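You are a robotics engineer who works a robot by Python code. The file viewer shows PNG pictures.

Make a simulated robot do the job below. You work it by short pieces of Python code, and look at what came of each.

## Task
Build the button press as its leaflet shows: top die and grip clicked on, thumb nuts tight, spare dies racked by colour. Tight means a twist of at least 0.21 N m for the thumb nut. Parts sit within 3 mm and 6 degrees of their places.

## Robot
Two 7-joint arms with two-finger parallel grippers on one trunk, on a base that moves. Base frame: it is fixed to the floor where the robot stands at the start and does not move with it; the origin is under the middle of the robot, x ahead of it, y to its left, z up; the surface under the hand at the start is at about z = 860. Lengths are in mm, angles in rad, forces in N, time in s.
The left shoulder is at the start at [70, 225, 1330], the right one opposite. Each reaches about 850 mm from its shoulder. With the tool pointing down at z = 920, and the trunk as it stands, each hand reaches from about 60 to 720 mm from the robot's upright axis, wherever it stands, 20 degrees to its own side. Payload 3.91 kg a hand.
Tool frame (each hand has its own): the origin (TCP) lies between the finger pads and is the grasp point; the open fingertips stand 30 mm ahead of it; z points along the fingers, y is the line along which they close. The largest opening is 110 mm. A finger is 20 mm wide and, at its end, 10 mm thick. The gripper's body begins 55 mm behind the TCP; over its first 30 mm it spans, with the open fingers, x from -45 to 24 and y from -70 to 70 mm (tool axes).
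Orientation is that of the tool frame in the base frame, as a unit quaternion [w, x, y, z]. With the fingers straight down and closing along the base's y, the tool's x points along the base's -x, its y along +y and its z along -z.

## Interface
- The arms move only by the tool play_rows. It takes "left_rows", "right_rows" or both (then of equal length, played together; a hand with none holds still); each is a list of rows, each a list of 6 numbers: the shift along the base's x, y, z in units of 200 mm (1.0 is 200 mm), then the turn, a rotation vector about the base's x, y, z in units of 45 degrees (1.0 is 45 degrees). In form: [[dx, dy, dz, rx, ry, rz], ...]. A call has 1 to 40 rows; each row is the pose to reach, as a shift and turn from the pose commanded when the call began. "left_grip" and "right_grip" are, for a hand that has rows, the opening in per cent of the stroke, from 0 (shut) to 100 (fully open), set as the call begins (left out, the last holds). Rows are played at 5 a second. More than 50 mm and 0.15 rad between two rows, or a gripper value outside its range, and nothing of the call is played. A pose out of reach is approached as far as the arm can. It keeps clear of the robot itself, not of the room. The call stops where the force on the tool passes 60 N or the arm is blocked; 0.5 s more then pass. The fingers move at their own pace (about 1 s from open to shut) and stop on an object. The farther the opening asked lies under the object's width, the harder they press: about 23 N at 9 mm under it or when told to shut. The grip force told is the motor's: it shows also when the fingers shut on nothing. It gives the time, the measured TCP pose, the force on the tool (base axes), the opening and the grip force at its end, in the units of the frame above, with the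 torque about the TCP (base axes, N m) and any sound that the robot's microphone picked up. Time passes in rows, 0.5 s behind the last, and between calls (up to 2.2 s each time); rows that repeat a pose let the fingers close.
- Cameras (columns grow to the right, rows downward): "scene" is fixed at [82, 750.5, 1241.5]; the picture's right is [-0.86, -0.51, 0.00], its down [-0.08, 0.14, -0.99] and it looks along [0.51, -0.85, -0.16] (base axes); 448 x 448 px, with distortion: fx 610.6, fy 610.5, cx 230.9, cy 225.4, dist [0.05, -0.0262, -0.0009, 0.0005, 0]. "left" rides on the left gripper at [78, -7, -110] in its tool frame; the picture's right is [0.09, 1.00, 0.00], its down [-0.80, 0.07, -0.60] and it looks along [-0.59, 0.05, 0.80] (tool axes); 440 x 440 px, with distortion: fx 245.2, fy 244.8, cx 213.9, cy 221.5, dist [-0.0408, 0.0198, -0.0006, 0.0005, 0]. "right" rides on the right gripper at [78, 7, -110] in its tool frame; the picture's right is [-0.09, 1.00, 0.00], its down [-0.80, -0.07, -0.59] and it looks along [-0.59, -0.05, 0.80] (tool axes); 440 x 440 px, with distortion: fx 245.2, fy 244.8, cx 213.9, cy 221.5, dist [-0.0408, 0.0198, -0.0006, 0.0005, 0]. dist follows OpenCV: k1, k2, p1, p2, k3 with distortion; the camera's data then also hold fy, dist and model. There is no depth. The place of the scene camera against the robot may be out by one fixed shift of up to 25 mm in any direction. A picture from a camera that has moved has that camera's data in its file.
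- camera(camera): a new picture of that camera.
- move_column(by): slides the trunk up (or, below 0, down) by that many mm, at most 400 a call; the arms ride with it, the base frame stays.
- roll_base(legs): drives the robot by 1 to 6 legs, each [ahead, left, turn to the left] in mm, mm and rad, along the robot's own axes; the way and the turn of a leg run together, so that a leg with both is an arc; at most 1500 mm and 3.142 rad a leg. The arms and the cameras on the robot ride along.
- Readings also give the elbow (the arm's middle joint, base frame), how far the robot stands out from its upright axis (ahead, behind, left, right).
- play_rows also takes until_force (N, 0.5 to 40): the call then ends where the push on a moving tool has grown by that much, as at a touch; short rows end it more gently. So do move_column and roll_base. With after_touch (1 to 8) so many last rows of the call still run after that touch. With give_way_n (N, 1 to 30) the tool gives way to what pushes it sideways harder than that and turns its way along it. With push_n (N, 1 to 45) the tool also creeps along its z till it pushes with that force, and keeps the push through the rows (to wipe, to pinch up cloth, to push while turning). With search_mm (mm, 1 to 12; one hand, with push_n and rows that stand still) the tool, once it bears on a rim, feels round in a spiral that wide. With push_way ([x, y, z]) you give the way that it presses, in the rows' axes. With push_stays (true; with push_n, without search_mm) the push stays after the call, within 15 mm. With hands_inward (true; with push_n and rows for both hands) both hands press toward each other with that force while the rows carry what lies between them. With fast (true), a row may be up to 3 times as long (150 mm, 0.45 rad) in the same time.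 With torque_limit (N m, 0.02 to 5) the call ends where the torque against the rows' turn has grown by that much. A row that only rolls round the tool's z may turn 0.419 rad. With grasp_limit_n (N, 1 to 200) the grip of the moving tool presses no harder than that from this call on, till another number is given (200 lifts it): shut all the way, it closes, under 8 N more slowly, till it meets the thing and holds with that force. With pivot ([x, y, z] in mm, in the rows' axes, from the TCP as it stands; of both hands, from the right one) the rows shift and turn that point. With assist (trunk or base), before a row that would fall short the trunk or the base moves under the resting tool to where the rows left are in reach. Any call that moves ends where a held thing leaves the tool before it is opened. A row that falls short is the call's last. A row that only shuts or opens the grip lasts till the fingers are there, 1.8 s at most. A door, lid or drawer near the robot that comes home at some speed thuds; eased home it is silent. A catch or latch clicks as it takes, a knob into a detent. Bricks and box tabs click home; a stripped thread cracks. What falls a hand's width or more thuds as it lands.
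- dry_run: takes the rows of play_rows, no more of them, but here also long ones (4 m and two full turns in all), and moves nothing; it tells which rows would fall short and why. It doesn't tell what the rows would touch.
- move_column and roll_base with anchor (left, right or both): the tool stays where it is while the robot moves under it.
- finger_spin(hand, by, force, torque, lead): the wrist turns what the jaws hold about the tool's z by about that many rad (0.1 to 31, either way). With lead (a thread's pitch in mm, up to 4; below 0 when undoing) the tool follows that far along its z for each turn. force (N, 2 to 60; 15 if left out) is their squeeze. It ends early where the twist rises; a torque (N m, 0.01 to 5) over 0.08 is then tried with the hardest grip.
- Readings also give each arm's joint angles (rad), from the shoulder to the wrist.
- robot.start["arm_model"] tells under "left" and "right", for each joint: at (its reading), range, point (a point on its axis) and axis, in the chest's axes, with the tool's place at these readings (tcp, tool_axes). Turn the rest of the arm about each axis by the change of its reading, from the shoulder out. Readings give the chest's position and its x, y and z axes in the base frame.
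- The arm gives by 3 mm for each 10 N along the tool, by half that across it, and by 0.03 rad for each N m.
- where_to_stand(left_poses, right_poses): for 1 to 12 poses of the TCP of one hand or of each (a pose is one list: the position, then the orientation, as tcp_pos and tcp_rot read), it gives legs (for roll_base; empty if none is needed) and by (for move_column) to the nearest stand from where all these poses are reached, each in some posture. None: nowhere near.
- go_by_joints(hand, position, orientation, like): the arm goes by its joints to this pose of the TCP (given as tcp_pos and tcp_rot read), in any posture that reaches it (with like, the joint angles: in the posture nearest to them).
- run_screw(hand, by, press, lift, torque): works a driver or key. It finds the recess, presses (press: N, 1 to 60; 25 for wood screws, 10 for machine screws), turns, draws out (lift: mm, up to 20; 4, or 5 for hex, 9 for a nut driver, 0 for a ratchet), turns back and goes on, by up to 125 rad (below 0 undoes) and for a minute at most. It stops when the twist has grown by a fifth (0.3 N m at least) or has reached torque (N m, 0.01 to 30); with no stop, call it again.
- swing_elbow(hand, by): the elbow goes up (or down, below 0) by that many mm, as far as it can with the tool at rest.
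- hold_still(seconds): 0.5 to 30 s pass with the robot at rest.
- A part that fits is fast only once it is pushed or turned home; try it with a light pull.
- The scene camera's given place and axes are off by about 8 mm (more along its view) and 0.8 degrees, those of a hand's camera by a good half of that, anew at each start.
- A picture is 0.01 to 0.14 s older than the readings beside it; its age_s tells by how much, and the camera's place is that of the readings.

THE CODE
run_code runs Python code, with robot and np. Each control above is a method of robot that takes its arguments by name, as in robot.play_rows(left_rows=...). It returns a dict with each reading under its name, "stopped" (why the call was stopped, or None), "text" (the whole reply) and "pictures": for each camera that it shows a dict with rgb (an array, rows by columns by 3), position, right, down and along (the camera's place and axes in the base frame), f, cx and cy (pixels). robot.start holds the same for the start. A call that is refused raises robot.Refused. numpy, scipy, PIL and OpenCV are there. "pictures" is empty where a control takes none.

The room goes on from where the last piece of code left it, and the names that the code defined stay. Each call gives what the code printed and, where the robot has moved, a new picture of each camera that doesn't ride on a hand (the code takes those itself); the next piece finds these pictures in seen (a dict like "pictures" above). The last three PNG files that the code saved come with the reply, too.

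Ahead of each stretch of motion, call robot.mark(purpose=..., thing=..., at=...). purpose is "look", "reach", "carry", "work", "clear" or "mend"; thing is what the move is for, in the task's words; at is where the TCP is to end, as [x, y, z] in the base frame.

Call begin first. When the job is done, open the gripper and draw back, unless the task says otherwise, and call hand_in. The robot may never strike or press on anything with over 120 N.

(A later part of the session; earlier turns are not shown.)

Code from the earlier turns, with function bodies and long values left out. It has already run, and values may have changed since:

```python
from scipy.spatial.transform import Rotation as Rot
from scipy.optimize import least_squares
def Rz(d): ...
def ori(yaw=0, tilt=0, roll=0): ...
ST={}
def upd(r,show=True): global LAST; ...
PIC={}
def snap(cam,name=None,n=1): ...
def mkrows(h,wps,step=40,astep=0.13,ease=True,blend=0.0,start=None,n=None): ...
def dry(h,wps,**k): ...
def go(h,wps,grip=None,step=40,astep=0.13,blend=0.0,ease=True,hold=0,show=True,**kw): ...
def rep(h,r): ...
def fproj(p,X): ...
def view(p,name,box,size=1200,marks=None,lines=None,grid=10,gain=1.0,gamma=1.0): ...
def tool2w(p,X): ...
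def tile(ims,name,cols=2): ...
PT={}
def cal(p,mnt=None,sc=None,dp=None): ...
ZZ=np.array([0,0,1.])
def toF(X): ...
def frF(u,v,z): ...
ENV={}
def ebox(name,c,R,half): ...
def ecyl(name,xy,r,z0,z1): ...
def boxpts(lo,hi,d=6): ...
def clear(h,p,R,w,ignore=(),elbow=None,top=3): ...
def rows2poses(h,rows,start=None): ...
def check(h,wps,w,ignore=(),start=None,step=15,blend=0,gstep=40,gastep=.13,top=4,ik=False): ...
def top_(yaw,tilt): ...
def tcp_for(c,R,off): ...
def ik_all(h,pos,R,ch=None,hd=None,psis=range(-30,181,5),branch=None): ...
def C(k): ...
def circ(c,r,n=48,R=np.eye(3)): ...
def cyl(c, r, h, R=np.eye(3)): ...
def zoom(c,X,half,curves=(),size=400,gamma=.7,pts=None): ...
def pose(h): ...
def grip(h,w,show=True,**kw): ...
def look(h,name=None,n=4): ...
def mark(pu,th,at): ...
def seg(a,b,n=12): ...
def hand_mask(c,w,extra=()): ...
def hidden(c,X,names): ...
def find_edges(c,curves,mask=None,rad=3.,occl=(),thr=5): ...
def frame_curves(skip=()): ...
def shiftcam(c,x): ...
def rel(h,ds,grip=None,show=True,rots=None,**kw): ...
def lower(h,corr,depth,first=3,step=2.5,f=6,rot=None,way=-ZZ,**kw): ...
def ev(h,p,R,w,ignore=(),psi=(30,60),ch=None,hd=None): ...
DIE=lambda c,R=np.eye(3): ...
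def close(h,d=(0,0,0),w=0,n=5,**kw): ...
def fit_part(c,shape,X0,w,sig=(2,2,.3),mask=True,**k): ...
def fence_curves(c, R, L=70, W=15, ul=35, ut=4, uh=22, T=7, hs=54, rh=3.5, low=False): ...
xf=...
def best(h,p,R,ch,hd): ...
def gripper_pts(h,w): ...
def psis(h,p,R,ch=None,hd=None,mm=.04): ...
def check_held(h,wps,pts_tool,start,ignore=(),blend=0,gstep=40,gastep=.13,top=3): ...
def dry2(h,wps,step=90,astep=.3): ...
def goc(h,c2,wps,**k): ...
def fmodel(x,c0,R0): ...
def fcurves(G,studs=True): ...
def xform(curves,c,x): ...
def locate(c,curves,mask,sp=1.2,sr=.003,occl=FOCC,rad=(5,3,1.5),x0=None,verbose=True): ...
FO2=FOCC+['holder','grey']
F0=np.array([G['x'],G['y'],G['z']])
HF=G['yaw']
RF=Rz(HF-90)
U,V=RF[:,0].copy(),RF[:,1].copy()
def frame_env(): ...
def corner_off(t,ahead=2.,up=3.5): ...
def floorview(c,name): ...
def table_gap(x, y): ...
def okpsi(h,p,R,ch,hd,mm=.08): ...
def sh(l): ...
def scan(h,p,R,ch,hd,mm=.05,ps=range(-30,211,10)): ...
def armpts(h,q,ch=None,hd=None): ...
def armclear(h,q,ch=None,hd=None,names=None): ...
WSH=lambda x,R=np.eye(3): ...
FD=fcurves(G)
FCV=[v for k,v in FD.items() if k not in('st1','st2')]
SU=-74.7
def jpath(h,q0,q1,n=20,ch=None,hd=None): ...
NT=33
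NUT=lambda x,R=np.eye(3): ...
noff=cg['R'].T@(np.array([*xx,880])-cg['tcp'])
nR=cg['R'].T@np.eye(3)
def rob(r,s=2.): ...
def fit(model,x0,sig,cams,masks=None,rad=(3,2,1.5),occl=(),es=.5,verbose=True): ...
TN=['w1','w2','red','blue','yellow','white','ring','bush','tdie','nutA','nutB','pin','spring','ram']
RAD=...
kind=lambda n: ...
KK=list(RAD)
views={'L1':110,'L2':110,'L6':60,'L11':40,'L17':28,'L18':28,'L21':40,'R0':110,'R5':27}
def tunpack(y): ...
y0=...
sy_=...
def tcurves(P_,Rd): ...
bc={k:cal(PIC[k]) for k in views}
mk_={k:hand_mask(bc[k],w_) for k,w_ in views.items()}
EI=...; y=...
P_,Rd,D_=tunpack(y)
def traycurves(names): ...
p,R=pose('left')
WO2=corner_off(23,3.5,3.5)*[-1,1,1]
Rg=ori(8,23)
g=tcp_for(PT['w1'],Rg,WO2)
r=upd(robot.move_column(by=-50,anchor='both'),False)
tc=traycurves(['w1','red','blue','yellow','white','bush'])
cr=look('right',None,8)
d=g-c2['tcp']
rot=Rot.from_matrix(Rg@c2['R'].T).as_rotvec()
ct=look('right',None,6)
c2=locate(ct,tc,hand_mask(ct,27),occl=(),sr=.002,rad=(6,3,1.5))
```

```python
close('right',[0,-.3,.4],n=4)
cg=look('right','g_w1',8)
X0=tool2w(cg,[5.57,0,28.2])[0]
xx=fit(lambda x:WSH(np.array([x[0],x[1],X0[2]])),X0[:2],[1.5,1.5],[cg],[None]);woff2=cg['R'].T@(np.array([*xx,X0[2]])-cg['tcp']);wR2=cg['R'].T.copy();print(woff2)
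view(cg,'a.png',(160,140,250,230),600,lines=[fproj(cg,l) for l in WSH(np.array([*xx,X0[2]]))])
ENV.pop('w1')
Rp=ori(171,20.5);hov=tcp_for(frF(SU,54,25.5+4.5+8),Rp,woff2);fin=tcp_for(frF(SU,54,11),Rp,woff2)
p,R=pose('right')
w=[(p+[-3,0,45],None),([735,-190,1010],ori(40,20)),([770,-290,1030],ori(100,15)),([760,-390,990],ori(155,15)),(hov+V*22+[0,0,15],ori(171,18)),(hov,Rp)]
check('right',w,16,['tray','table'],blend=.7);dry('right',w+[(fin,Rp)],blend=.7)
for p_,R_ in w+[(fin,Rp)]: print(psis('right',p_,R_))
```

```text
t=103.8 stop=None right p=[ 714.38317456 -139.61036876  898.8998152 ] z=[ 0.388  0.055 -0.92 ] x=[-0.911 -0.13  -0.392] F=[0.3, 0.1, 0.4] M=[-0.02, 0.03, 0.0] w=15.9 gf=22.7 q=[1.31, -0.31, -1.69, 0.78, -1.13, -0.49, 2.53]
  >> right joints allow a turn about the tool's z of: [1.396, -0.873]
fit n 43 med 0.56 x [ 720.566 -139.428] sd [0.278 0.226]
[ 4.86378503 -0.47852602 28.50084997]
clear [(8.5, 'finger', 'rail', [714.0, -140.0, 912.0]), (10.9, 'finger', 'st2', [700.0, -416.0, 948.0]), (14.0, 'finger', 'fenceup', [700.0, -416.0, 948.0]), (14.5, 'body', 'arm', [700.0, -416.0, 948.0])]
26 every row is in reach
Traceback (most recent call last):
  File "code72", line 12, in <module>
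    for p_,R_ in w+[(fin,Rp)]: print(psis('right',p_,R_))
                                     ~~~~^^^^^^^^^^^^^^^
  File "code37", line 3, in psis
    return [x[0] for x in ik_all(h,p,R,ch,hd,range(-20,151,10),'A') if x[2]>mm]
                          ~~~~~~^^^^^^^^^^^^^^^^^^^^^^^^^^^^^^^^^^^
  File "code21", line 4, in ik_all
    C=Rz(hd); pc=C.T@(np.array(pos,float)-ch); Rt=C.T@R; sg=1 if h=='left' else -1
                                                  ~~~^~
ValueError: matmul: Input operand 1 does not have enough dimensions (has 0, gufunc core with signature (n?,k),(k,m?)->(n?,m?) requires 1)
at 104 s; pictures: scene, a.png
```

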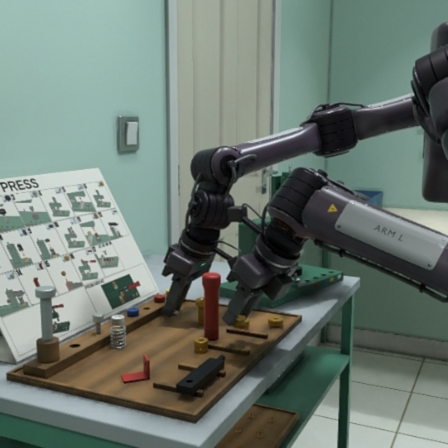

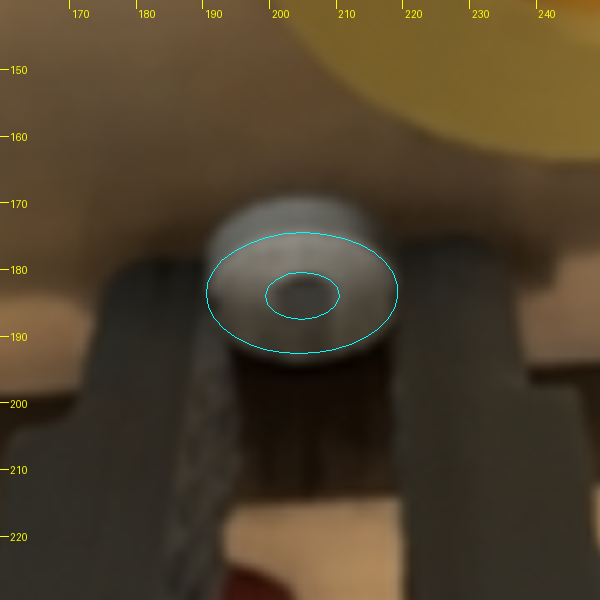

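```python
def check_arm(h,wps,blend=0,ps=range(30,151,20),every=2,start=None,names=None):
    rows=mkrows(h,wps,40,.13,False,blend,start)
    for p_,R_ in rows2poses(h,rows,start)[::every]:
        print(p_.round(),[(x[0],armclear(h,x[1],names=names)[0]) for x in ik_all(h,p_,R_,psis=ps,branch='A')])
print(ST['right_elbow'],[(x[0],x[3].round()) for x in ik_all('right',*pose('right'),psis=[80,100,120],branch='A')])
check_arm('right',w,.7,range(50,151,20))
```

```text
[526.0, -427.2, 1209.3] [(80, array([ 516., -436., 1166.])), (100, array([ 524., -426., 1200.])), (120, array([ 526., -412., 1233.]))]
[ 713. -141.  935.] [(50, 29), (70, 34), (90, 44), (110, 66), (130, 101)]
[ 721. -161.  972.] [(50, 13), (70, 22), (90, 47), (110, 82), (130, 118), (150, 123)]
[ 732. -184. 1002.] [(70, 26), (90, 59), (110, 95), (130, 126), (150, 132)]
[ 741. -208. 1014.] [(90, 68), (110, 100), (130, 124), (150, 133)]
[ 750. -233. 1019.] [(90, 75), (110, 104), (130, 119), (150, 121)]
[ 759. -257. 1023.] [(90, 84), (110, 109), (130, 117), (150, 119)]
[ 767. -282. 1028.] [(110, 114), (130, 123), (150, 126)]
[ 768. -308. 1023.] [(110, 112), (130, 122), (150, 125)]
[ 766. -335. 1012.] [(130, 117), (150, 118)]
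[ 763. -362. 1001.] [(130, 115), (150, 115)]
[ 758. -389.  990.] [(150, 111)]
[ 726. -414.  966.] [(130, 86), (150, 82)]
at 104 s; pictures: none, as the robot has not moved
```

```python
p,R=pose('right')
w=[(p+[-3,0,45],None),([735,-190,1010],ori(40,20)),([762,-290,1025],ori(100,15)),([752,-385,985],ori(150,14)),(hov+V*22+[0,0,15],ori(171,18)),(hov,Rp)]
check('right',w,16,['tray','table','rail'],blend=.7,top=6);r=dry('right',w+[(fin,Rp)],blend=.7)
assert 'every row' in r['text']
mark('carry','washer',fin)
go('right',w,blend=.7);print(ST['right_elbow'],armclear('right',ST['right_joint angles']))
cr=look('right','R6',8)
fcv=fence_curves(frF(-74.3,0,7.3),RF,*xf[4:9])
view(cr,'a.png',(0,0,440,290),1500,grid=20,lines=[fproj(cr,l) for l in FCV+fcv+[circ(frF(SU,54,25.5),2.9),circ(frF(SU,-54,11.5),9)]+WSH(tool2w(cr,woff2)[0],cr['R']@wR2)],gamma=.8)
```

```text
clear [(10.9, 'finger', 'st2', [700.0, -416.0, 948.0]), (14.0, 'finger', 'fenceup', [700.0, -416.0, 948.0]), (14.5, 'body', 'arm', [700.0, -416.0, 948.0]), (14.9, 'finger', 'red', [714.0, -140.0, 912.0]), (33.9, 'body', 'tower', [718.0, -416.0, 960.0]), (35.0, 'finger', 'bush', [714.0, -140.0, 912.0])]
26 every row is in reach
t=109.8 stop=None right p=[ 702.03713928 -413.47096623  949.92457278] z=[-0.347  0.047 -0.937] x=[ 0.925 -0.15  -0.35 ] F=[-0.5, 0.8, -0.1] M=[-0.04, 0.0, 0.01] w=15.9 gf=22.5 q=[1.75, 0.21, -2.25, 1.17, -1.19, 0.73, -0.41]
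  >> right joints allow a turn about the tool's z of: [3.491, -2.793]
[565.0, -582.4, 1322.1] (66, 'j6', 'earB')
at 110 s; pictures: scene, a.png
```

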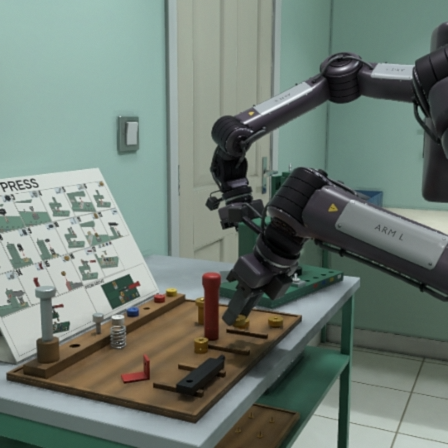

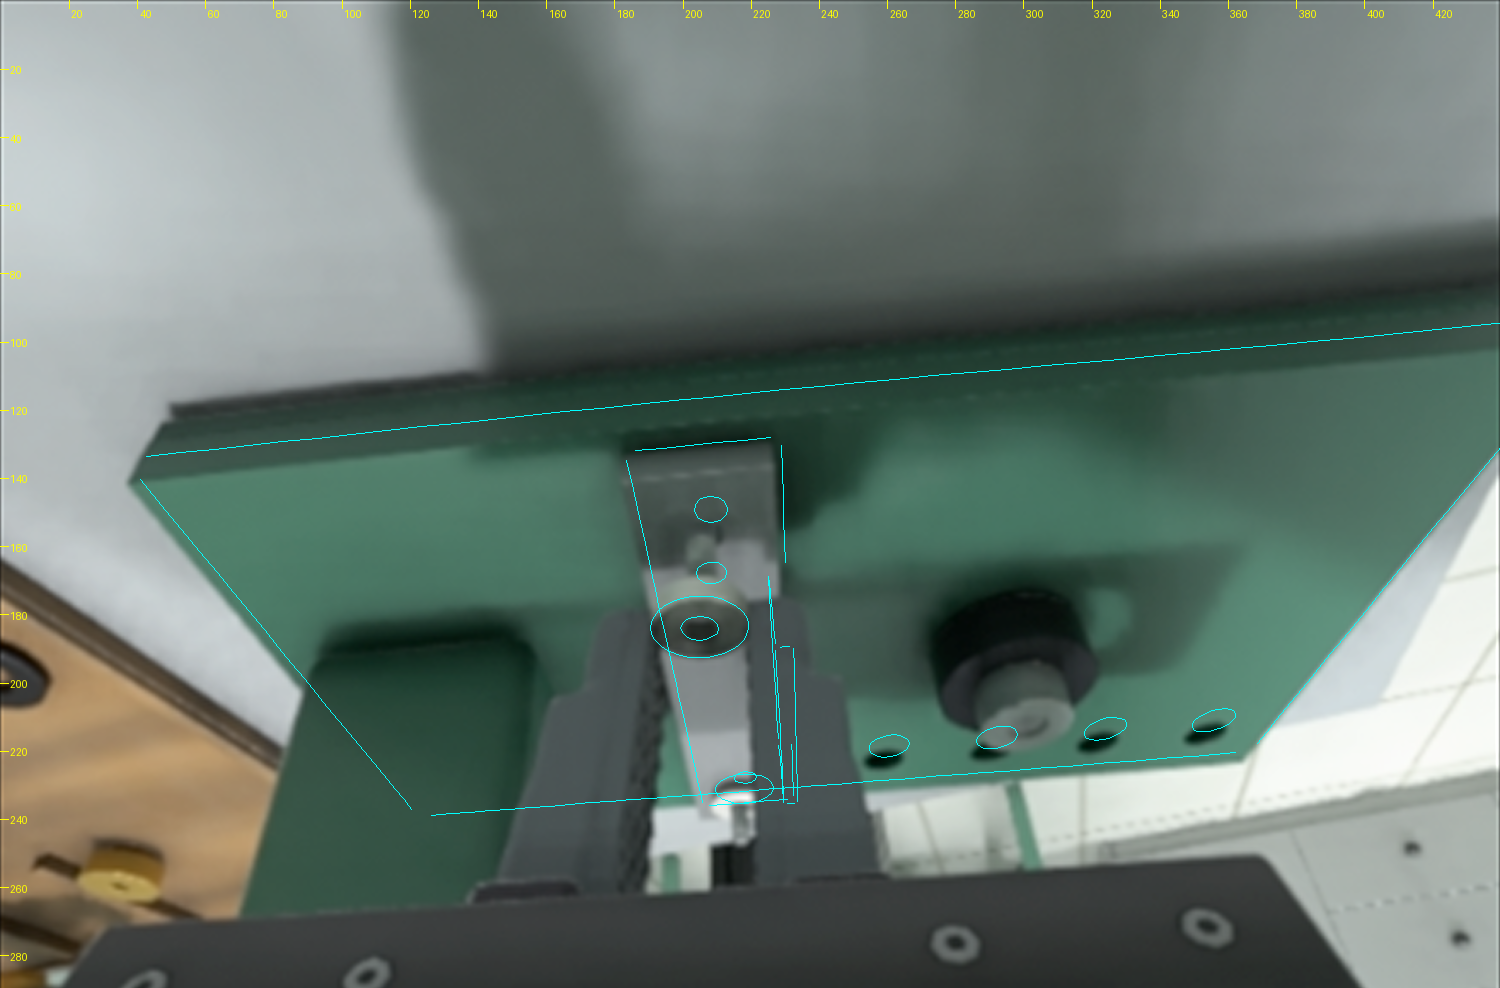

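```python
def pnp(c,obs,sp=3,sr=.004,s=1.):
    X=np.array([o[0] for o in obs]);uv=(np.array([o[1] for o in obs],float)+.5)/s-.5
    f_=lambda x:np.r_[(fproj(shiftcam(c,x),X)-uv).ravel()/.6,x/np.r_[[sp]*3,[sr]*3]]
    ft=least_squares(f_,np.zeros(6),x_scale=[1,1,1,.003,.003,.003]);print('pnp',ft.x.round(4),(ft.fun[:-6]*.6).round(1));return shiftcam(c,ft.x)
c1=pnp(cr,[(frF(-190,75,0),(128,484)),(frF(95,-75,0),(1243,762)),(frF(-28,-53.8,0),(884,760)),(frF(40,-53.8,0),(1098,743)),(frF(74,-53.8,0),(1206,735)),(frF(-89.3,70,7.3),(624,483)),(frF(-59.3,70,7.3),(773,466)),(frF(0,0,28.5),(1030,722))],s=1500/440)
BCV=[FD[k] for k in['h0','h2','h3','eF','eB','eR','eL']]+[seg(frF(-88,70,7.3),frF(-60,70,7.3),8),seg(frF(-89.3,68,7.3),frF(-89.3,40,7.3),8),seg(frF(-59.3,68,7.3),frF(-59.3,40,7.3),8)]
m=hand_mask(cr,16,[np.vstack(cyl(tool2w(cr,woff2)[0],9,5))])
c2=locate(c1,BCV,m,occl=FO2,rad=(2,1.5),sr=.002)
print('total',c2['tcp']-cr['tcp'],Rot.from_matrix(c2['R']@cr['R'].T).as_rotvec())
Xw=tool2w(c2,woff2)[0];print(toF(Xw))
view(c2,'a.png',(0,60,440,290),1500,grid=20,lines=[fproj(c2,l) for l in BCV+DIE(frF(0,0,28.5))+cyl(frF(0,0,16),19.7,16)],gamma=.7)
tile([view(c2,None,(175,130,240,200),700,lines=[fproj(c2,l) for l in cyl(frF(SU,54,25.5),2.9,18)+cyl(Xw,9,4.5,c2['R']@wR2)+[circ(Xw,3.5,R=c2['R']@wR2)]],gamma=.6),view(c2,None,(175,130,240,200),700,gamma=.6,gain=1.3)],'b.png')
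```

```text
pnp [ 4.478  -2.1283 -1.6399 -0.0018 -0.     -0.0012] [ 0.4  0.6 -0.2  0.2  0.2 -0.4 -0.1 -0.4 -0.3 -0.7 -0.7 -1.3  0.5 -0.6  0.1  2.6]
fit n 137 med 0.22 x [-0.689 -0.168 -0.141  0.001 -0.     0.001] sd [0.216 0.24  0.239 0.001 0.002 0.001]
total [ 3.78856907 -2.29606456 -1.78125564] [-0.00129459 -0.00004372  0.00003215]
[-75.52996002  59.06112129  38.51285208]
at 110 s; pictures: a.png, b.png
```

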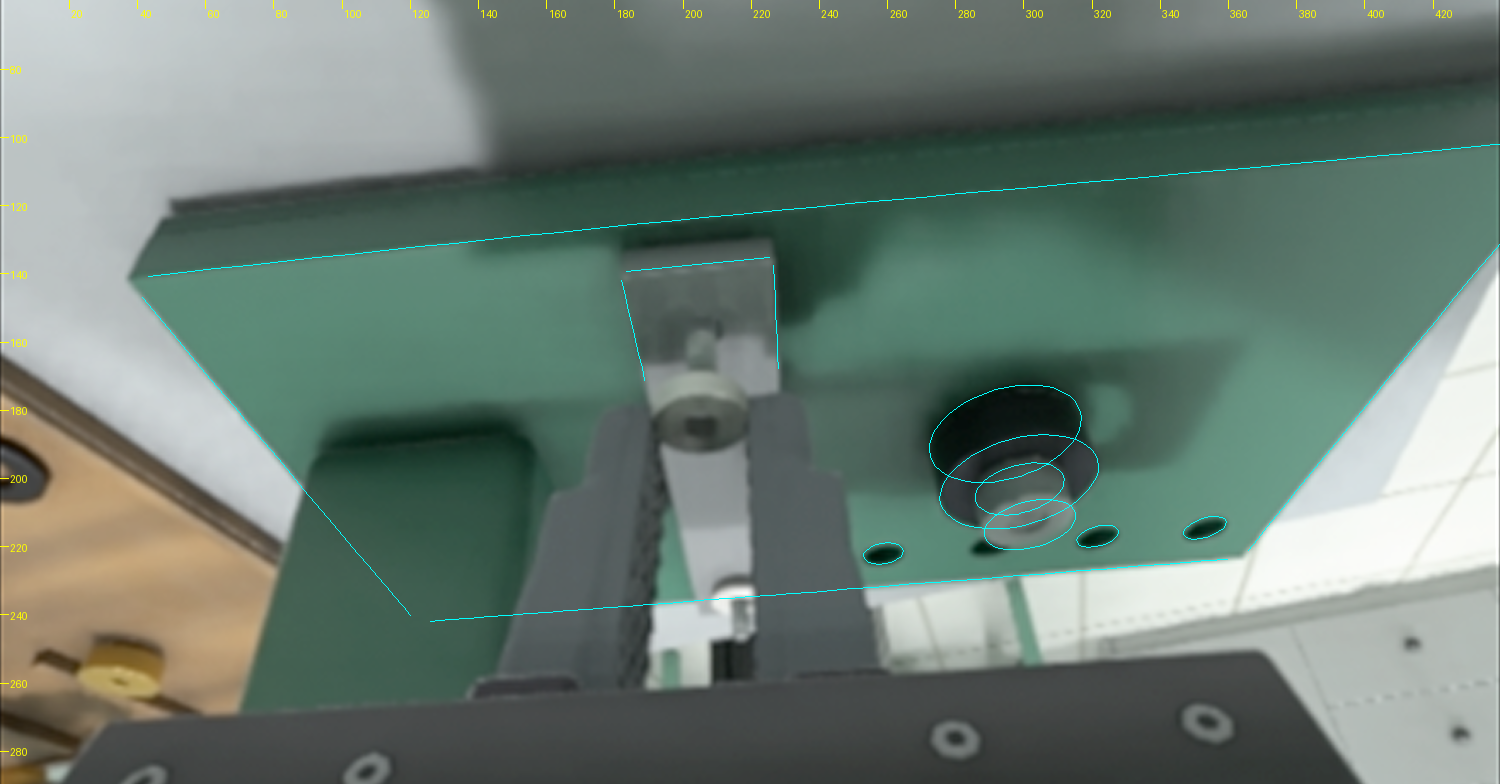

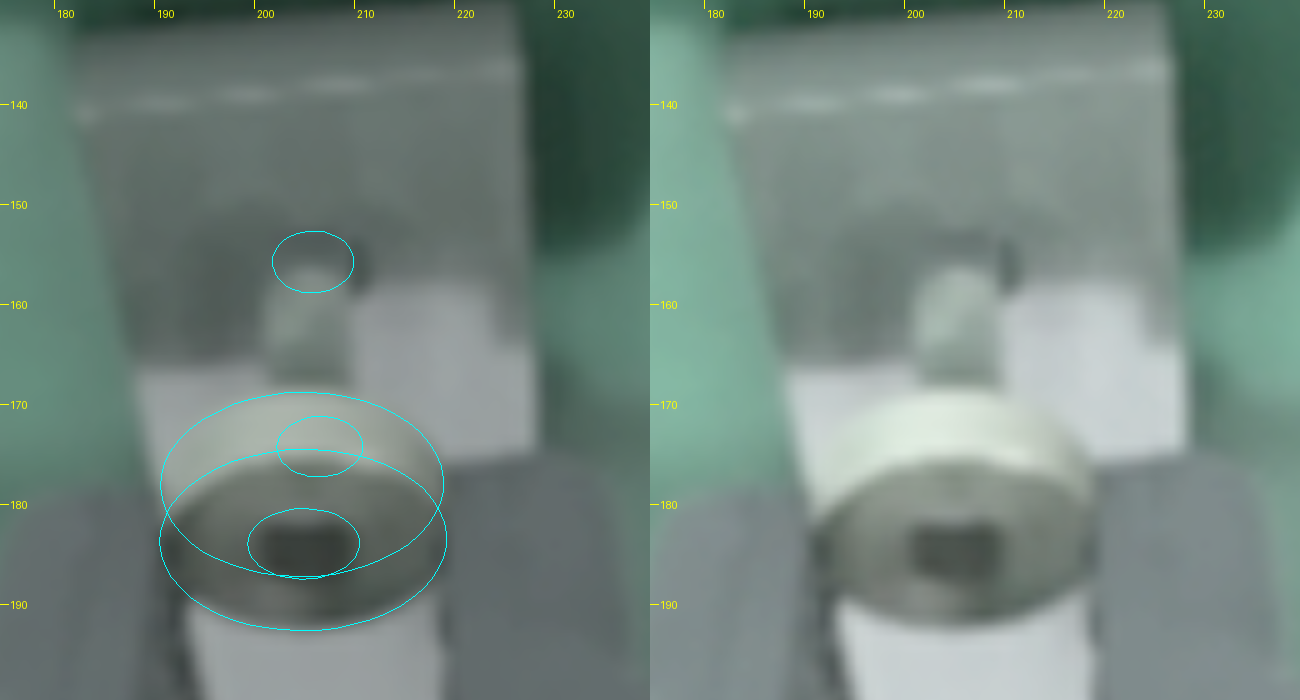

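```python
def reloc(h,prev,prev_raw,curves,mask_fn,n=8,name=None,**k):
    """locate, starting from the offset found in the previous picture"""
    c=look(h,name,n);x0=np.r_[prev['tcp']-prev_raw['tcp'],Rot.from_matrix(prev['R']@prev_raw['R'].T).as_rotvec()]
    return locate(shiftcam(c,x0),curves,mask_fn(c),**k),c
S2U=-75.0;e=toF(Xw)
d=((S2U-e[0])*U+(54-e[1])*V)*.9
rel('right',[d*.6-ZZ*2,d-ZZ*5,d-ZZ*5.5])
mf=lambda c:hand_mask(c,16,[np.vstack(cyl(tool2w(c,woff2)[0],9,5))])
c2,cr=reloc('right',c2,cr,BCV,mf,name='R7',occl=FO2,rad=(4,2,1.5),sr=.002);Xw=tool2w(c2,woff2)[0];print(toF(Xw),c2['tcp']-cr['tcp'])
tile([view(c2,None,(175,130,240,200),700,lines=[fproj(c2,l) for l in cyl(frF(S2U,54,25.5),2.9,18)+cyl(Xw,9,4.5,c2['R']@wR2)],gamma=.6),view(c2,None,(175,130,240,200),700,gamma=.6,gain=1.3)],'b.png')
```

```text
t=110.7 stop=None right p=[ 696.79889677 -414.55454442  942.98162131] z=[-0.346  0.047 -0.937] x=[ 0.925 -0.15  -0.349] F=[-0.2, 0.6, 0.0] M=[0.01, 0.01, -0.03] w=15.9 gf=22.9 q=[1.74, 0.23, -2.24, 1.19, -1.18, 0.71, -0.39]
  >> right joints allow a turn about the tool's z of: [3.491, -2.793]
fit n 140 med 0.25 x [0.378 0.958 1.903 0.001 0.    0.001] sd [0.204 0.228 0.231 0.001 0.002 0.001]
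[-74.3146976   54.38744693  32.85897277] [ 4.16673077 -1.33757514  0.1220982 ]
at 111 s; pictures: scene, b.png
```

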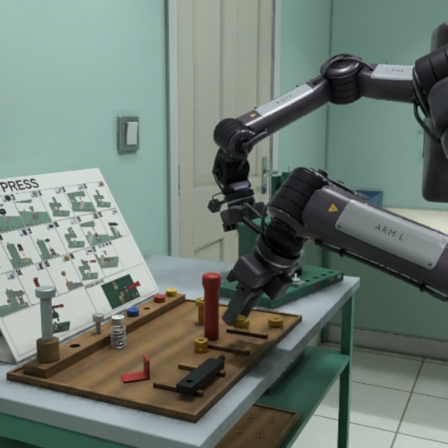

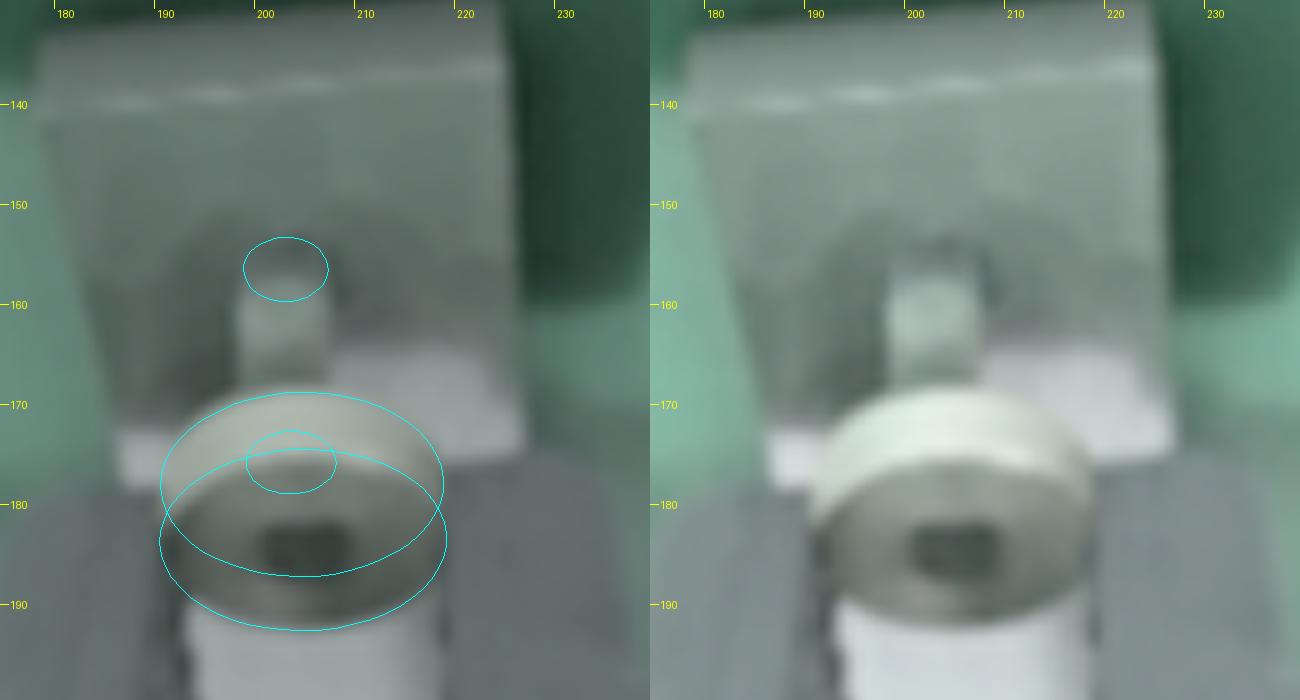

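```python
lower('right',-.8*U-.4*V,32.9-11.5+1.5,first=.8,step=1.9,f=2.5)
c2,cr=reloc('right',c2,cr,BCV,mf,name='R8',occl=FO2,rad=(4,2,1.5),sr=.002);Xw=tool2w(c2,woff2)[0];print(toF(Xw),c2['tcp']-cr['tcp'],clear('right',c2['tcp'],c2['R'],16,['st2','fence','base']))
tile([view(c2,None,(170,140,245,215),700,lines=[fproj(c2,l) for l in cyl(frF(S2U,54,25.5),2.9,18)+cyl(Xw,9,4.5,c2['R']@wR2)],gamma=.6),view(c2,None,(170,140,245,215),700,gamma=.6,gain=1.3)],'b.png')
```

```text
t=114.1 stop=stopped in row 14 (right hand): the force on the tool changed by as much as was asked; the commanded pose now lies on the row's line, as far along as the tool got right p=[ 695.89462745 -413.65507017  923.22191545] z=[-0.346  0.046 -0.937] x=[ 0.925 -0.152 -0.349] F=[0.4, 0.1, -0.2] M=[-0.01, 0.04, 0.01] w=15.9 gf=22.8 q=[1.7, 0.22, -2.25, 1.16, -1.16, 0.69, -0.39]
  >> right joints allow a turn about the tool's z of: [3.491, -2.793]
  >> stopped in row 14 (right hand): the force on the tool changed by as much as was asked; the commanded pose now lies on the row's line, as far along as the tool got
fit n 127 med 0.26 x [-0.234  0.113 -0.333  0.001 -0.     0.001] sd [0.214 0.246 0.216 0.001 0.002 0.001]
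[-75.11138638  53.38219221  12.97869106] [ 3.93244692 -1.22473874 -0.21057867] [(5.0, 'finger', 'fenceup'), (13.7, 'body', 'arm'), (29.0, 'body', 'tower')]
at 114 s; pictures: scene, b.png
```

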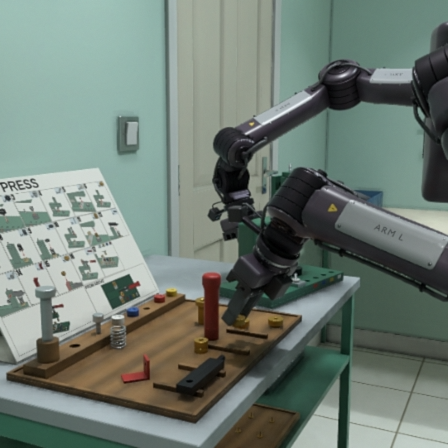

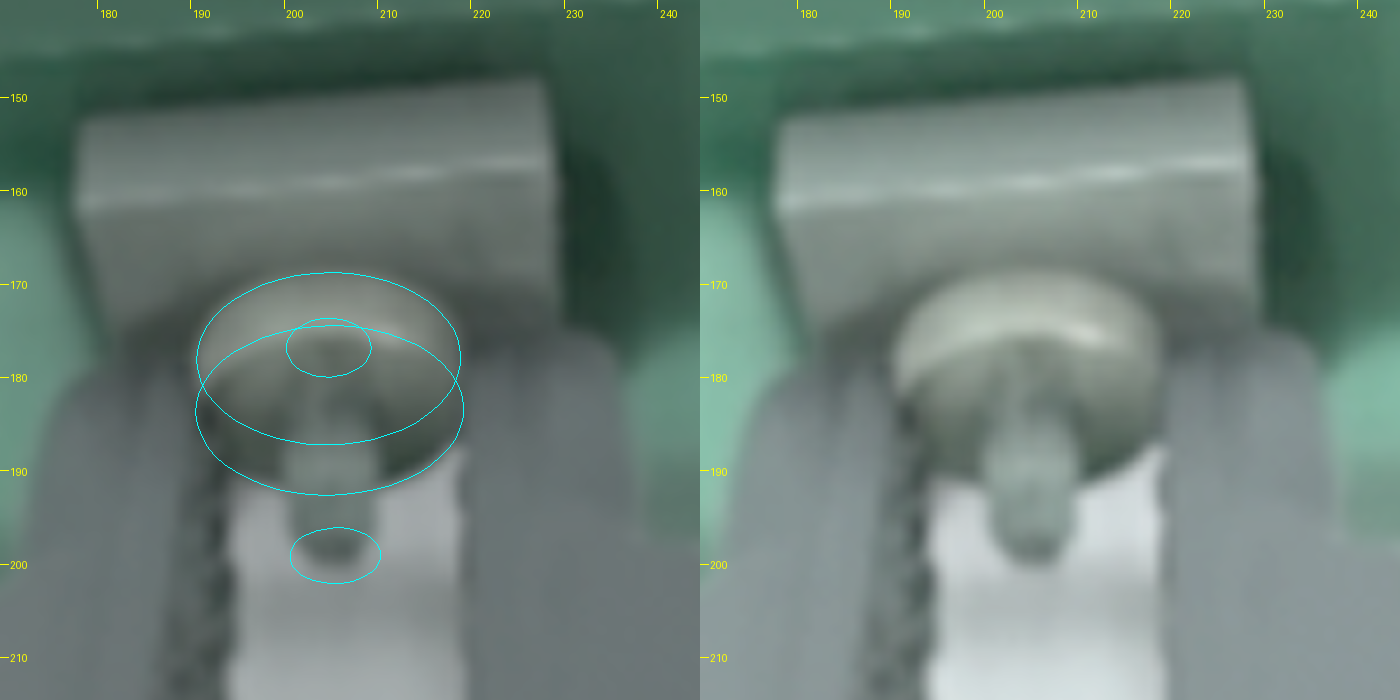

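```python
ecyl('wB',frF(S2U,54,0),9,F0[2]+7,F0[2]+12)
p,R=pose('right');mark('clear','washer',[762,-290,1030]);grip('right',24,show=False)
go('right',[(p+[2,0,14],None),(p+V*16+[0,0,42],None)],step=22,show=False)
c3,cr=reloc('right',c2,cr,BCV,lambda c:hand_mask(c,24),name='R9',occl=FO2,rad=(4,2,1.5),sr=.002)
a_=zoom(c3,frF(S2U,54,12),28,cyl(frF(S2U,54,12),9,4.7),600,gamma=.6)
w=[([752,-385,990],ori(150,14)),([762,-290,1030],ori(100,15))];check('right',w,24,blend=.7)
go('right',w,blend=.7)
Rp=top_(HF,NT);hov=tcp_for(frF(SU,-54,25.5+14+5),Rp,noff);p,R=pose('left')
w=[([520,-130,975],None),([525,-300,975],Rp),(hov+[-35,15,18],Rp),(hov,Rp)]
check('left',w,25,blend=.7);r=dry('left',w,blend=.7);assert 'every row' in r['text']
mark('carry','thumb nut',hov-[0,0,7])
go('left',w,blend=.7)
c=look('left','L22',6)
X0=tool2w(c,noff)[0];xx=fit(lambda x:NUT(np.array([x[0],x[1],X0[2]])),X0[:2],[1.5,1.5],[c],[None]);noff=c['R'].T@(np.array([*xx,X0[2]])-c['tcp']);print(noff)
c2=locate(c,FCV,hand_mask(c,25),occl=FO2+['fence','fenceup']);Xn=tool2w(c2,noff)[0];print(toF(Xn),(c2['R']@nR)[:,2])
tile([a_,view(c2,None,(170,170,240,240),600,lines=[fproj(c2,l) for l in NUT(Xn)+[circ(frF(SU,-54,25.5),2.2)]],grid=10),view(c2,None,(170,170,240,240),600)],'b.png',3)
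```

```text
fit n 149 med 0.33 x [ 0.522 -0.921 -0.873  0.001  0.    -0.003] sd [0.242 0.31  0.293 0.001 0.002 0.001]
clear [(32.5, 'body', 'arm', [718.0, -413.0, 968.0]), (34.5, 'finger', 'st2', [718.0, -413.0, 968.0]), (34.9, 'body', 'tower', [718.0, -413.0, 968.0]), (49.9, 'finger', 'arm', [760.0, -313.0, 1020.0])]
t=118.8 stop=None right p=[ 760.03519581 -288.16367074 1028.92844075] z=[-0.046  0.25  -0.967] x=[ 0.167 -0.952 -0.255] F=[0.5, -1.1, -0.5] M=[0.0, -0.01, 0.01] w=24.0 gf=0.1 q=[1.68, 0.16, -1.77, 1.04, -1.27, 0.36, 0.85]
  >> right joints allow a turn about the tool's z of: [2.269, -4.538]
clear [(15.2, 'finger', 'st1', [580.0, -396.0, 950.0]), (15.7, 'cam', 'shelf', [580.0, -396.0, 950.0]), (18.5, 'finger', 'fenceup', [580.0, -396.0, 950.0]), (20.7, 'finger', 'grip', [532.0, -77.0, 941.0])]
11 every row is in reach
t=122.7 stop=None left p=[ 579.73237289 -395.04172012  948.67671875] z=[ 0.539 -0.083 -0.838] x=[ 0.827 -0.134  0.545] F=[0.0, 0.4, 0.4] M=[0.0, -0.02, -0.01] w=25.1 gf=22.9 q=[1.71, -0.11, -2.01, 1.87, -1.19, -0.58, 0.17]
  >> left joints allow a turn about the tool's z of: [1.745, -2.967]
fit n 50 med 0.3 x [ 588.448 -396.945] sd [0.143 0.171]
[-5.47535952  0.49764417 24.52194858]
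fit n 148 med 0.18 x [ 0.731  0.207  0.544  0.001  0.002 -0.001] sd [0.096 0.147 0.197 0.001 0.001 0.001]
[-75.28854521 -53.42931395  43.79036776] [ 0.00046763 -0.00271466  0.99999621]
at 123 s; pictures: scene, b.png
```

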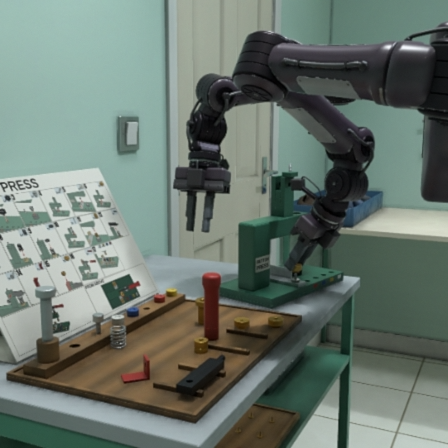

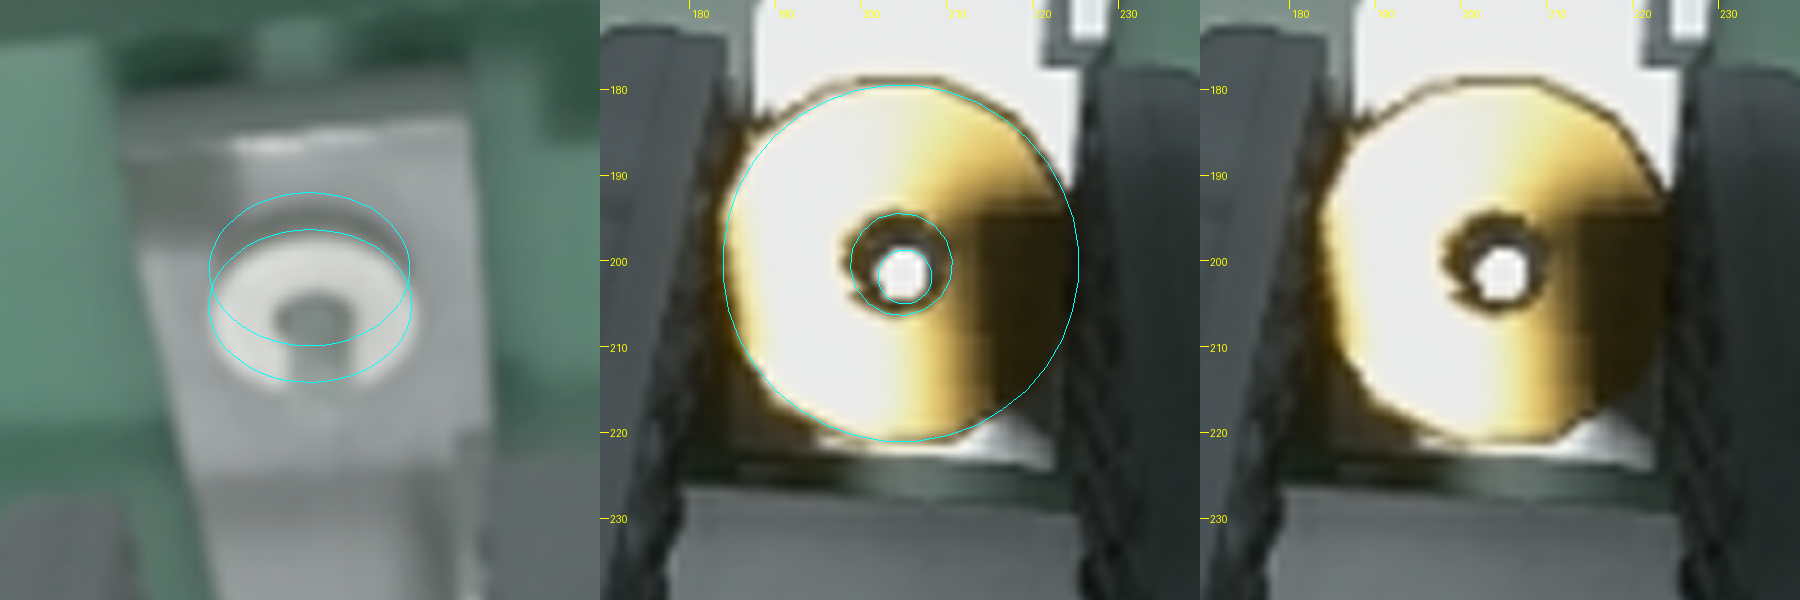

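```python
noff[1]=.05;Xn=tool2w(c2,noff)[0];e=toF(Xn)
mark('work','thumb nut',hov-[0,0,12])
lower('left',((SU-e[0])*U+(-54-e[1])*V)*.85,20,first=2,step=1.6,f=3)
def nutstate(name=None,n=4,w_=25):
    c=look('left',name,n);c2=locate(c,FCV,hand_mask(c,w_),occl=FO2+['fence','fenceup'],verbose=False);return c2
c2=nutstate('L23');Xn=tool2w(c2,noff)[0];print(toF(Xn))
sc=cal(snap('scene',None,8))
tile([view(c2,None,(170,170,240,240),600,lines=[fproj(c2,l) for l in NUT(Xn)],grid=10),zoom(sc,frF(SU,-54,22),30,cyl(Xn,13.4,10),600),zoom(sc,frF(SU,-54,22),30,[],600)],'b.png',3)
```

```text
t=125.5 stop=stopped in row 11 (left hand): the force on the tool changed by as much as was asked; the commanded pose now lies on the row's line, as far along as the tool got left p=[ 577.90780792 -395.16103249  935.62848536] z=[ 0.538 -0.08  -0.839] x=[ 0.829 -0.134  0.544] F=[0.4, 0.1, -0.9] M=[0.01, 0.01, 0.05] w=25.1 gf=22.6 q=[1.68, -0.13, -2.04, 1.85, -1.17, -0.6, 0.16]
  >> left joints allow a turn about the tool's z of: [1.571, -3.142]
  >> stopped in row 11 (left hand): the force on the tool changed by as much as was asked; the commanded pose now lies on the row's line, as far along as the tool got
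[-74.90829472 -54.0131021   30.75604843]
at 125 s; pictures: scene, b.png
```

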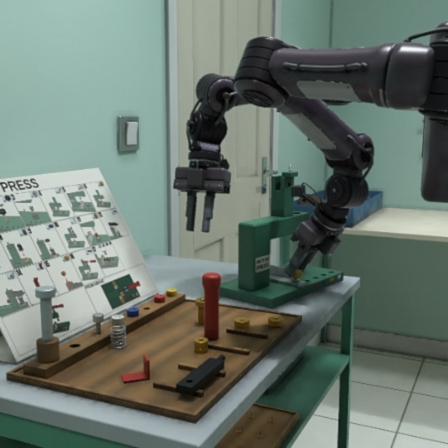

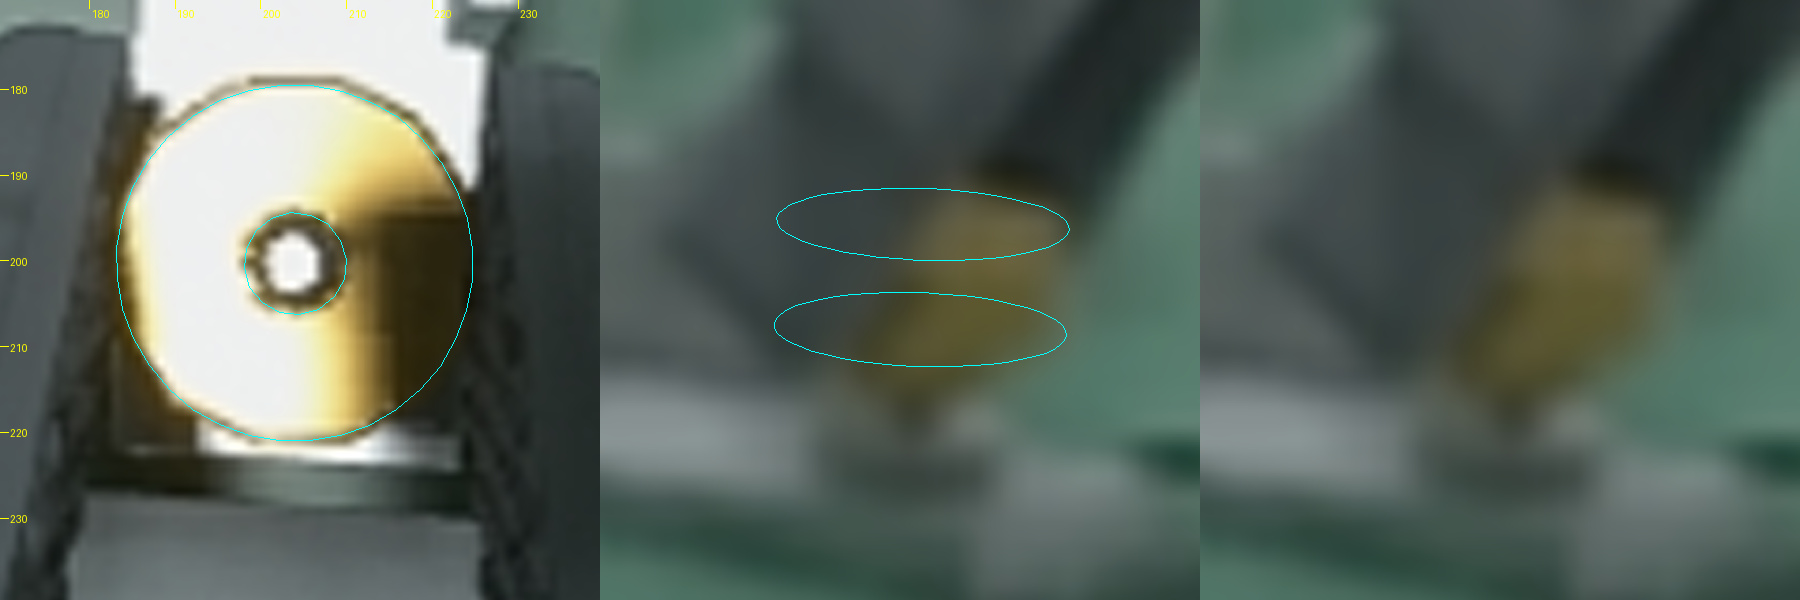

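```python
for yaw in[20,12,5,-9,-45,-55,-62]:
    R=top_(yaw,NT);print(yaw,[clear('left',tcp_for(frF(SU,-54,z),R,noff),R,w_,['st1','wF','base','fence'],top=2) for z,w_ in[(30,25),(26,32)]])
def turnrows(angs,dz=None):
    dz=np.zeros(len(angs)) if dz is None else dz
    return [[0,0,float(z/200),0,0,float(a/45)] for a,z in zip(angs,dz)]
def pivrows(h,c_rel,angs,dz=None):
    dz=np.zeros(len(angs)) if dz is None else dz
    return [[float(v) for v in np.r_[(c_rel-Rz(a)@c_rel+ZZ*z)/200,0,0,a/45]] for a,z in zip(angs,dz)]
piv=c2['R']@noff
print(piv,robot.dry_run(left_rows=pivrows('left',piv,list(np.linspace(7,24,3))+list(np.linspace(16,-48,9))))['text'])
```

```text
20 [[(1.1, 'finger', 'fenceup'), (20.2, 'cam', 'shelf')], [(-1.3, 'finger', 'fenceup'), (21.4, 'body', 'arm')]]
12 [[(2.9, 'finger', 'fenceup'), (19.9, 'cam', 'shelf')], [(0.8, 'finger', 'fenceup'), (22.7, 'cam', 'shelf')]]
5 [[(4.1, 'finger', 'fenceup'), (19.8, 'cam', 'shelf')], [(0.8, 'finger', 'fenceup'), (22.6, 'cam', 'shelf')]]
-9 [[(6.3, 'finger', 'fenceup'), (20.2, 'cam', 'shelf')], [(4.1, 'finger', 'fenceup'), (23.0, 'cam', 'shelf')]]
-45 [[(13.0, 'finger', 'fenceup'), (14.9, 'body', 'arm')], [(14.9, 'body', 'arm'), (14.9, 'body', 'column')]]
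-55 [[(5.8, 'body', 'arm'), (6.7, 'body', 'column')], [(5.8, 'body', 'arm'), (6.7, 'body', 'column')]]
-62 [[(-0.0, 'body', 'arm'), (4.1, 'body', 'column')], [(-0.0, 'body', 'arm'), (4.1, 'body', 'column')]]
[  8.60947912  -1.28220153 -23.56991414] every row is in reach
at 125 s; pictures: scene
```

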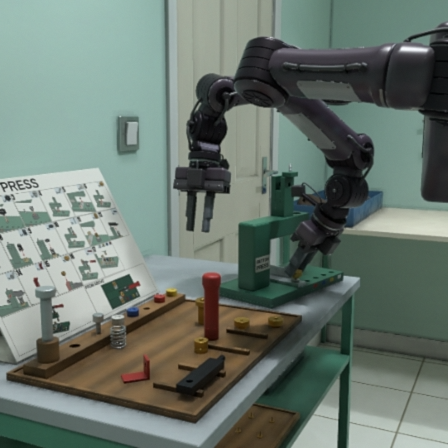

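```python
def twist(h,r,piv):
    F=np.array(r[h+'_ft_force']);M=np.array(r[h+'_moment']);return float(M[2]+np.cross(-np.array(piv)/1000,F)[2])
def stroke(h,piv,ang,dz=0,da=7,**kw):
    n=int(np.ceil(abs(ang)/da));angs=np.linspace(0,ang,n+1)[1:];zs=np.minimum(1,np.arange(1,n+1)/2)*dz
    r=robot.play_rows(**{h+'_rows':turnrows(angs,zs)},pivot=[float(v) for v in piv],**kw);upd(r,False);rep(h,r);print('twist',round(twist(h,r,Rz(ang)@piv),3));return r
r=stroke('left',piv,-42,dz=-1.4,da=6,torque_limit=.15)
c2=nutstate('L24');Xn=tool2w(c2,noff)[0];print(toF(Xn))
view(c2,'a.png',(0,0,440,290),1200,lines=[fproj(c2,l) for l in FCV+NUT(Xn)],grid=20)
```

```text
t=127.3 stop=None left p=[ 582.45951827 -389.42957639  934.96727236] z=[ 0.345 -0.428 -0.835] x=[ 0.522 -0.652  0.55 ] F=[3.5, 1.9, 1.6] M=[0.02, 0.02, 0.04] w=25.1 gf=22.7 q=[1.84, 0.14, -2.27, 2.0, -0.43, -0.41, -0.89]
  >> left joints allow a turn about the tool's z of: [2.443, -5.934]
twist 0.006
[-74.99292659 -53.89356918  30.55325425]
at 127 s; pictures: scene, a.png
```

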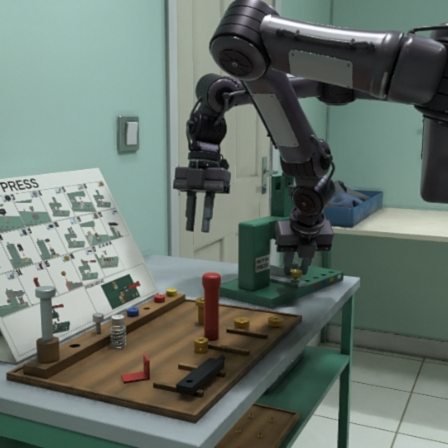

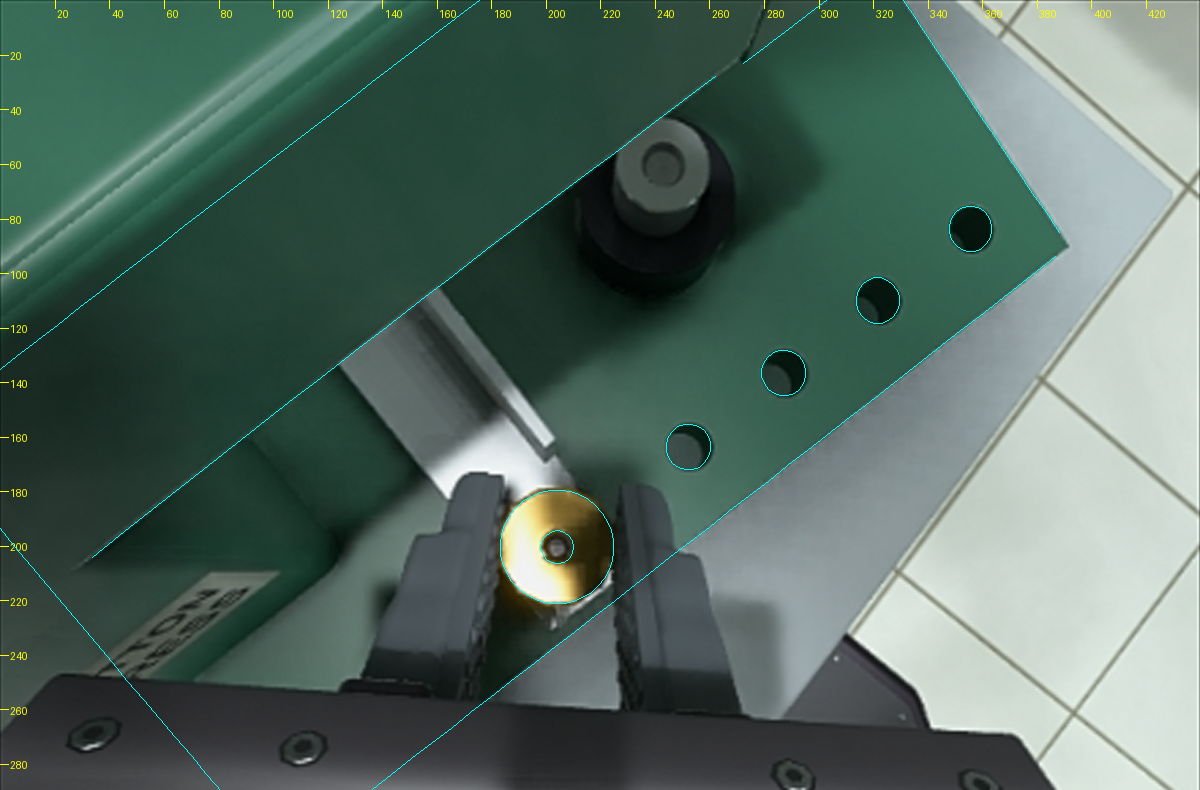

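```python
rel('left',[[0,0,.8],[0,0,1.6],[0,0,2.2],[0,0,2.2],[0,0,2.2]])
c2=nutstate('L25');Xn=tool2w(c2,noff)[0];print(toF(Xn))
```

```text
t=128.3 stop=None left p=[ 582.46354139 -389.4709723   934.96690014] z=[ 0.345 -0.428 -0.835] x=[ 0.522 -0.652  0.55 ] F=[3.3, 0.8, -0.7] M=[0.01, -0.01, 0.04] w=25.1 gf=23.5 q=[1.84, 0.14, -2.27, 2.0, -0.43, -0.41, -0.89]
  >> left joints allow a turn about the tool's z of: [2.443, -5.934]
[-75.00170833 -53.90647932  30.54238521]
at 128 s; pictures: scene
```

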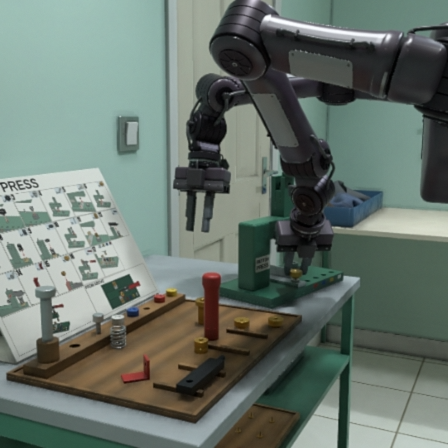

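```python
rel('left',[[0,0,1],[0,0,2],[0,0,2],[0,0,2]])
c2=nutstate('L26');Xn=tool2w(c2,noff)[0];print(toF(Xn))
view(c2,'a.png',(165,165,245,245),500,lines=[fproj(c2,l) for l in NUT(Xn)],grid=20)
```

```text
t=129.2 stop=None left p=[ 582.32776655 -389.69867924  934.98760435] z=[ 0.346 -0.426 -0.836] x=[ 0.523 -0.652  0.549] F=[3.6, 0.6, -7.8] M=[-0.04, -0.04, 0.04] w=25.1 gf=23.8 q=[1.84, 0.14, -2.27, 2.0, -0.43, -0.41, -0.89]
  >> left joints allow a turn about the tool's z of: [2.443, -5.76]
[-75.0596816  -53.98058552  30.79642341]
at 129 s; pictures: scene, a.png
```

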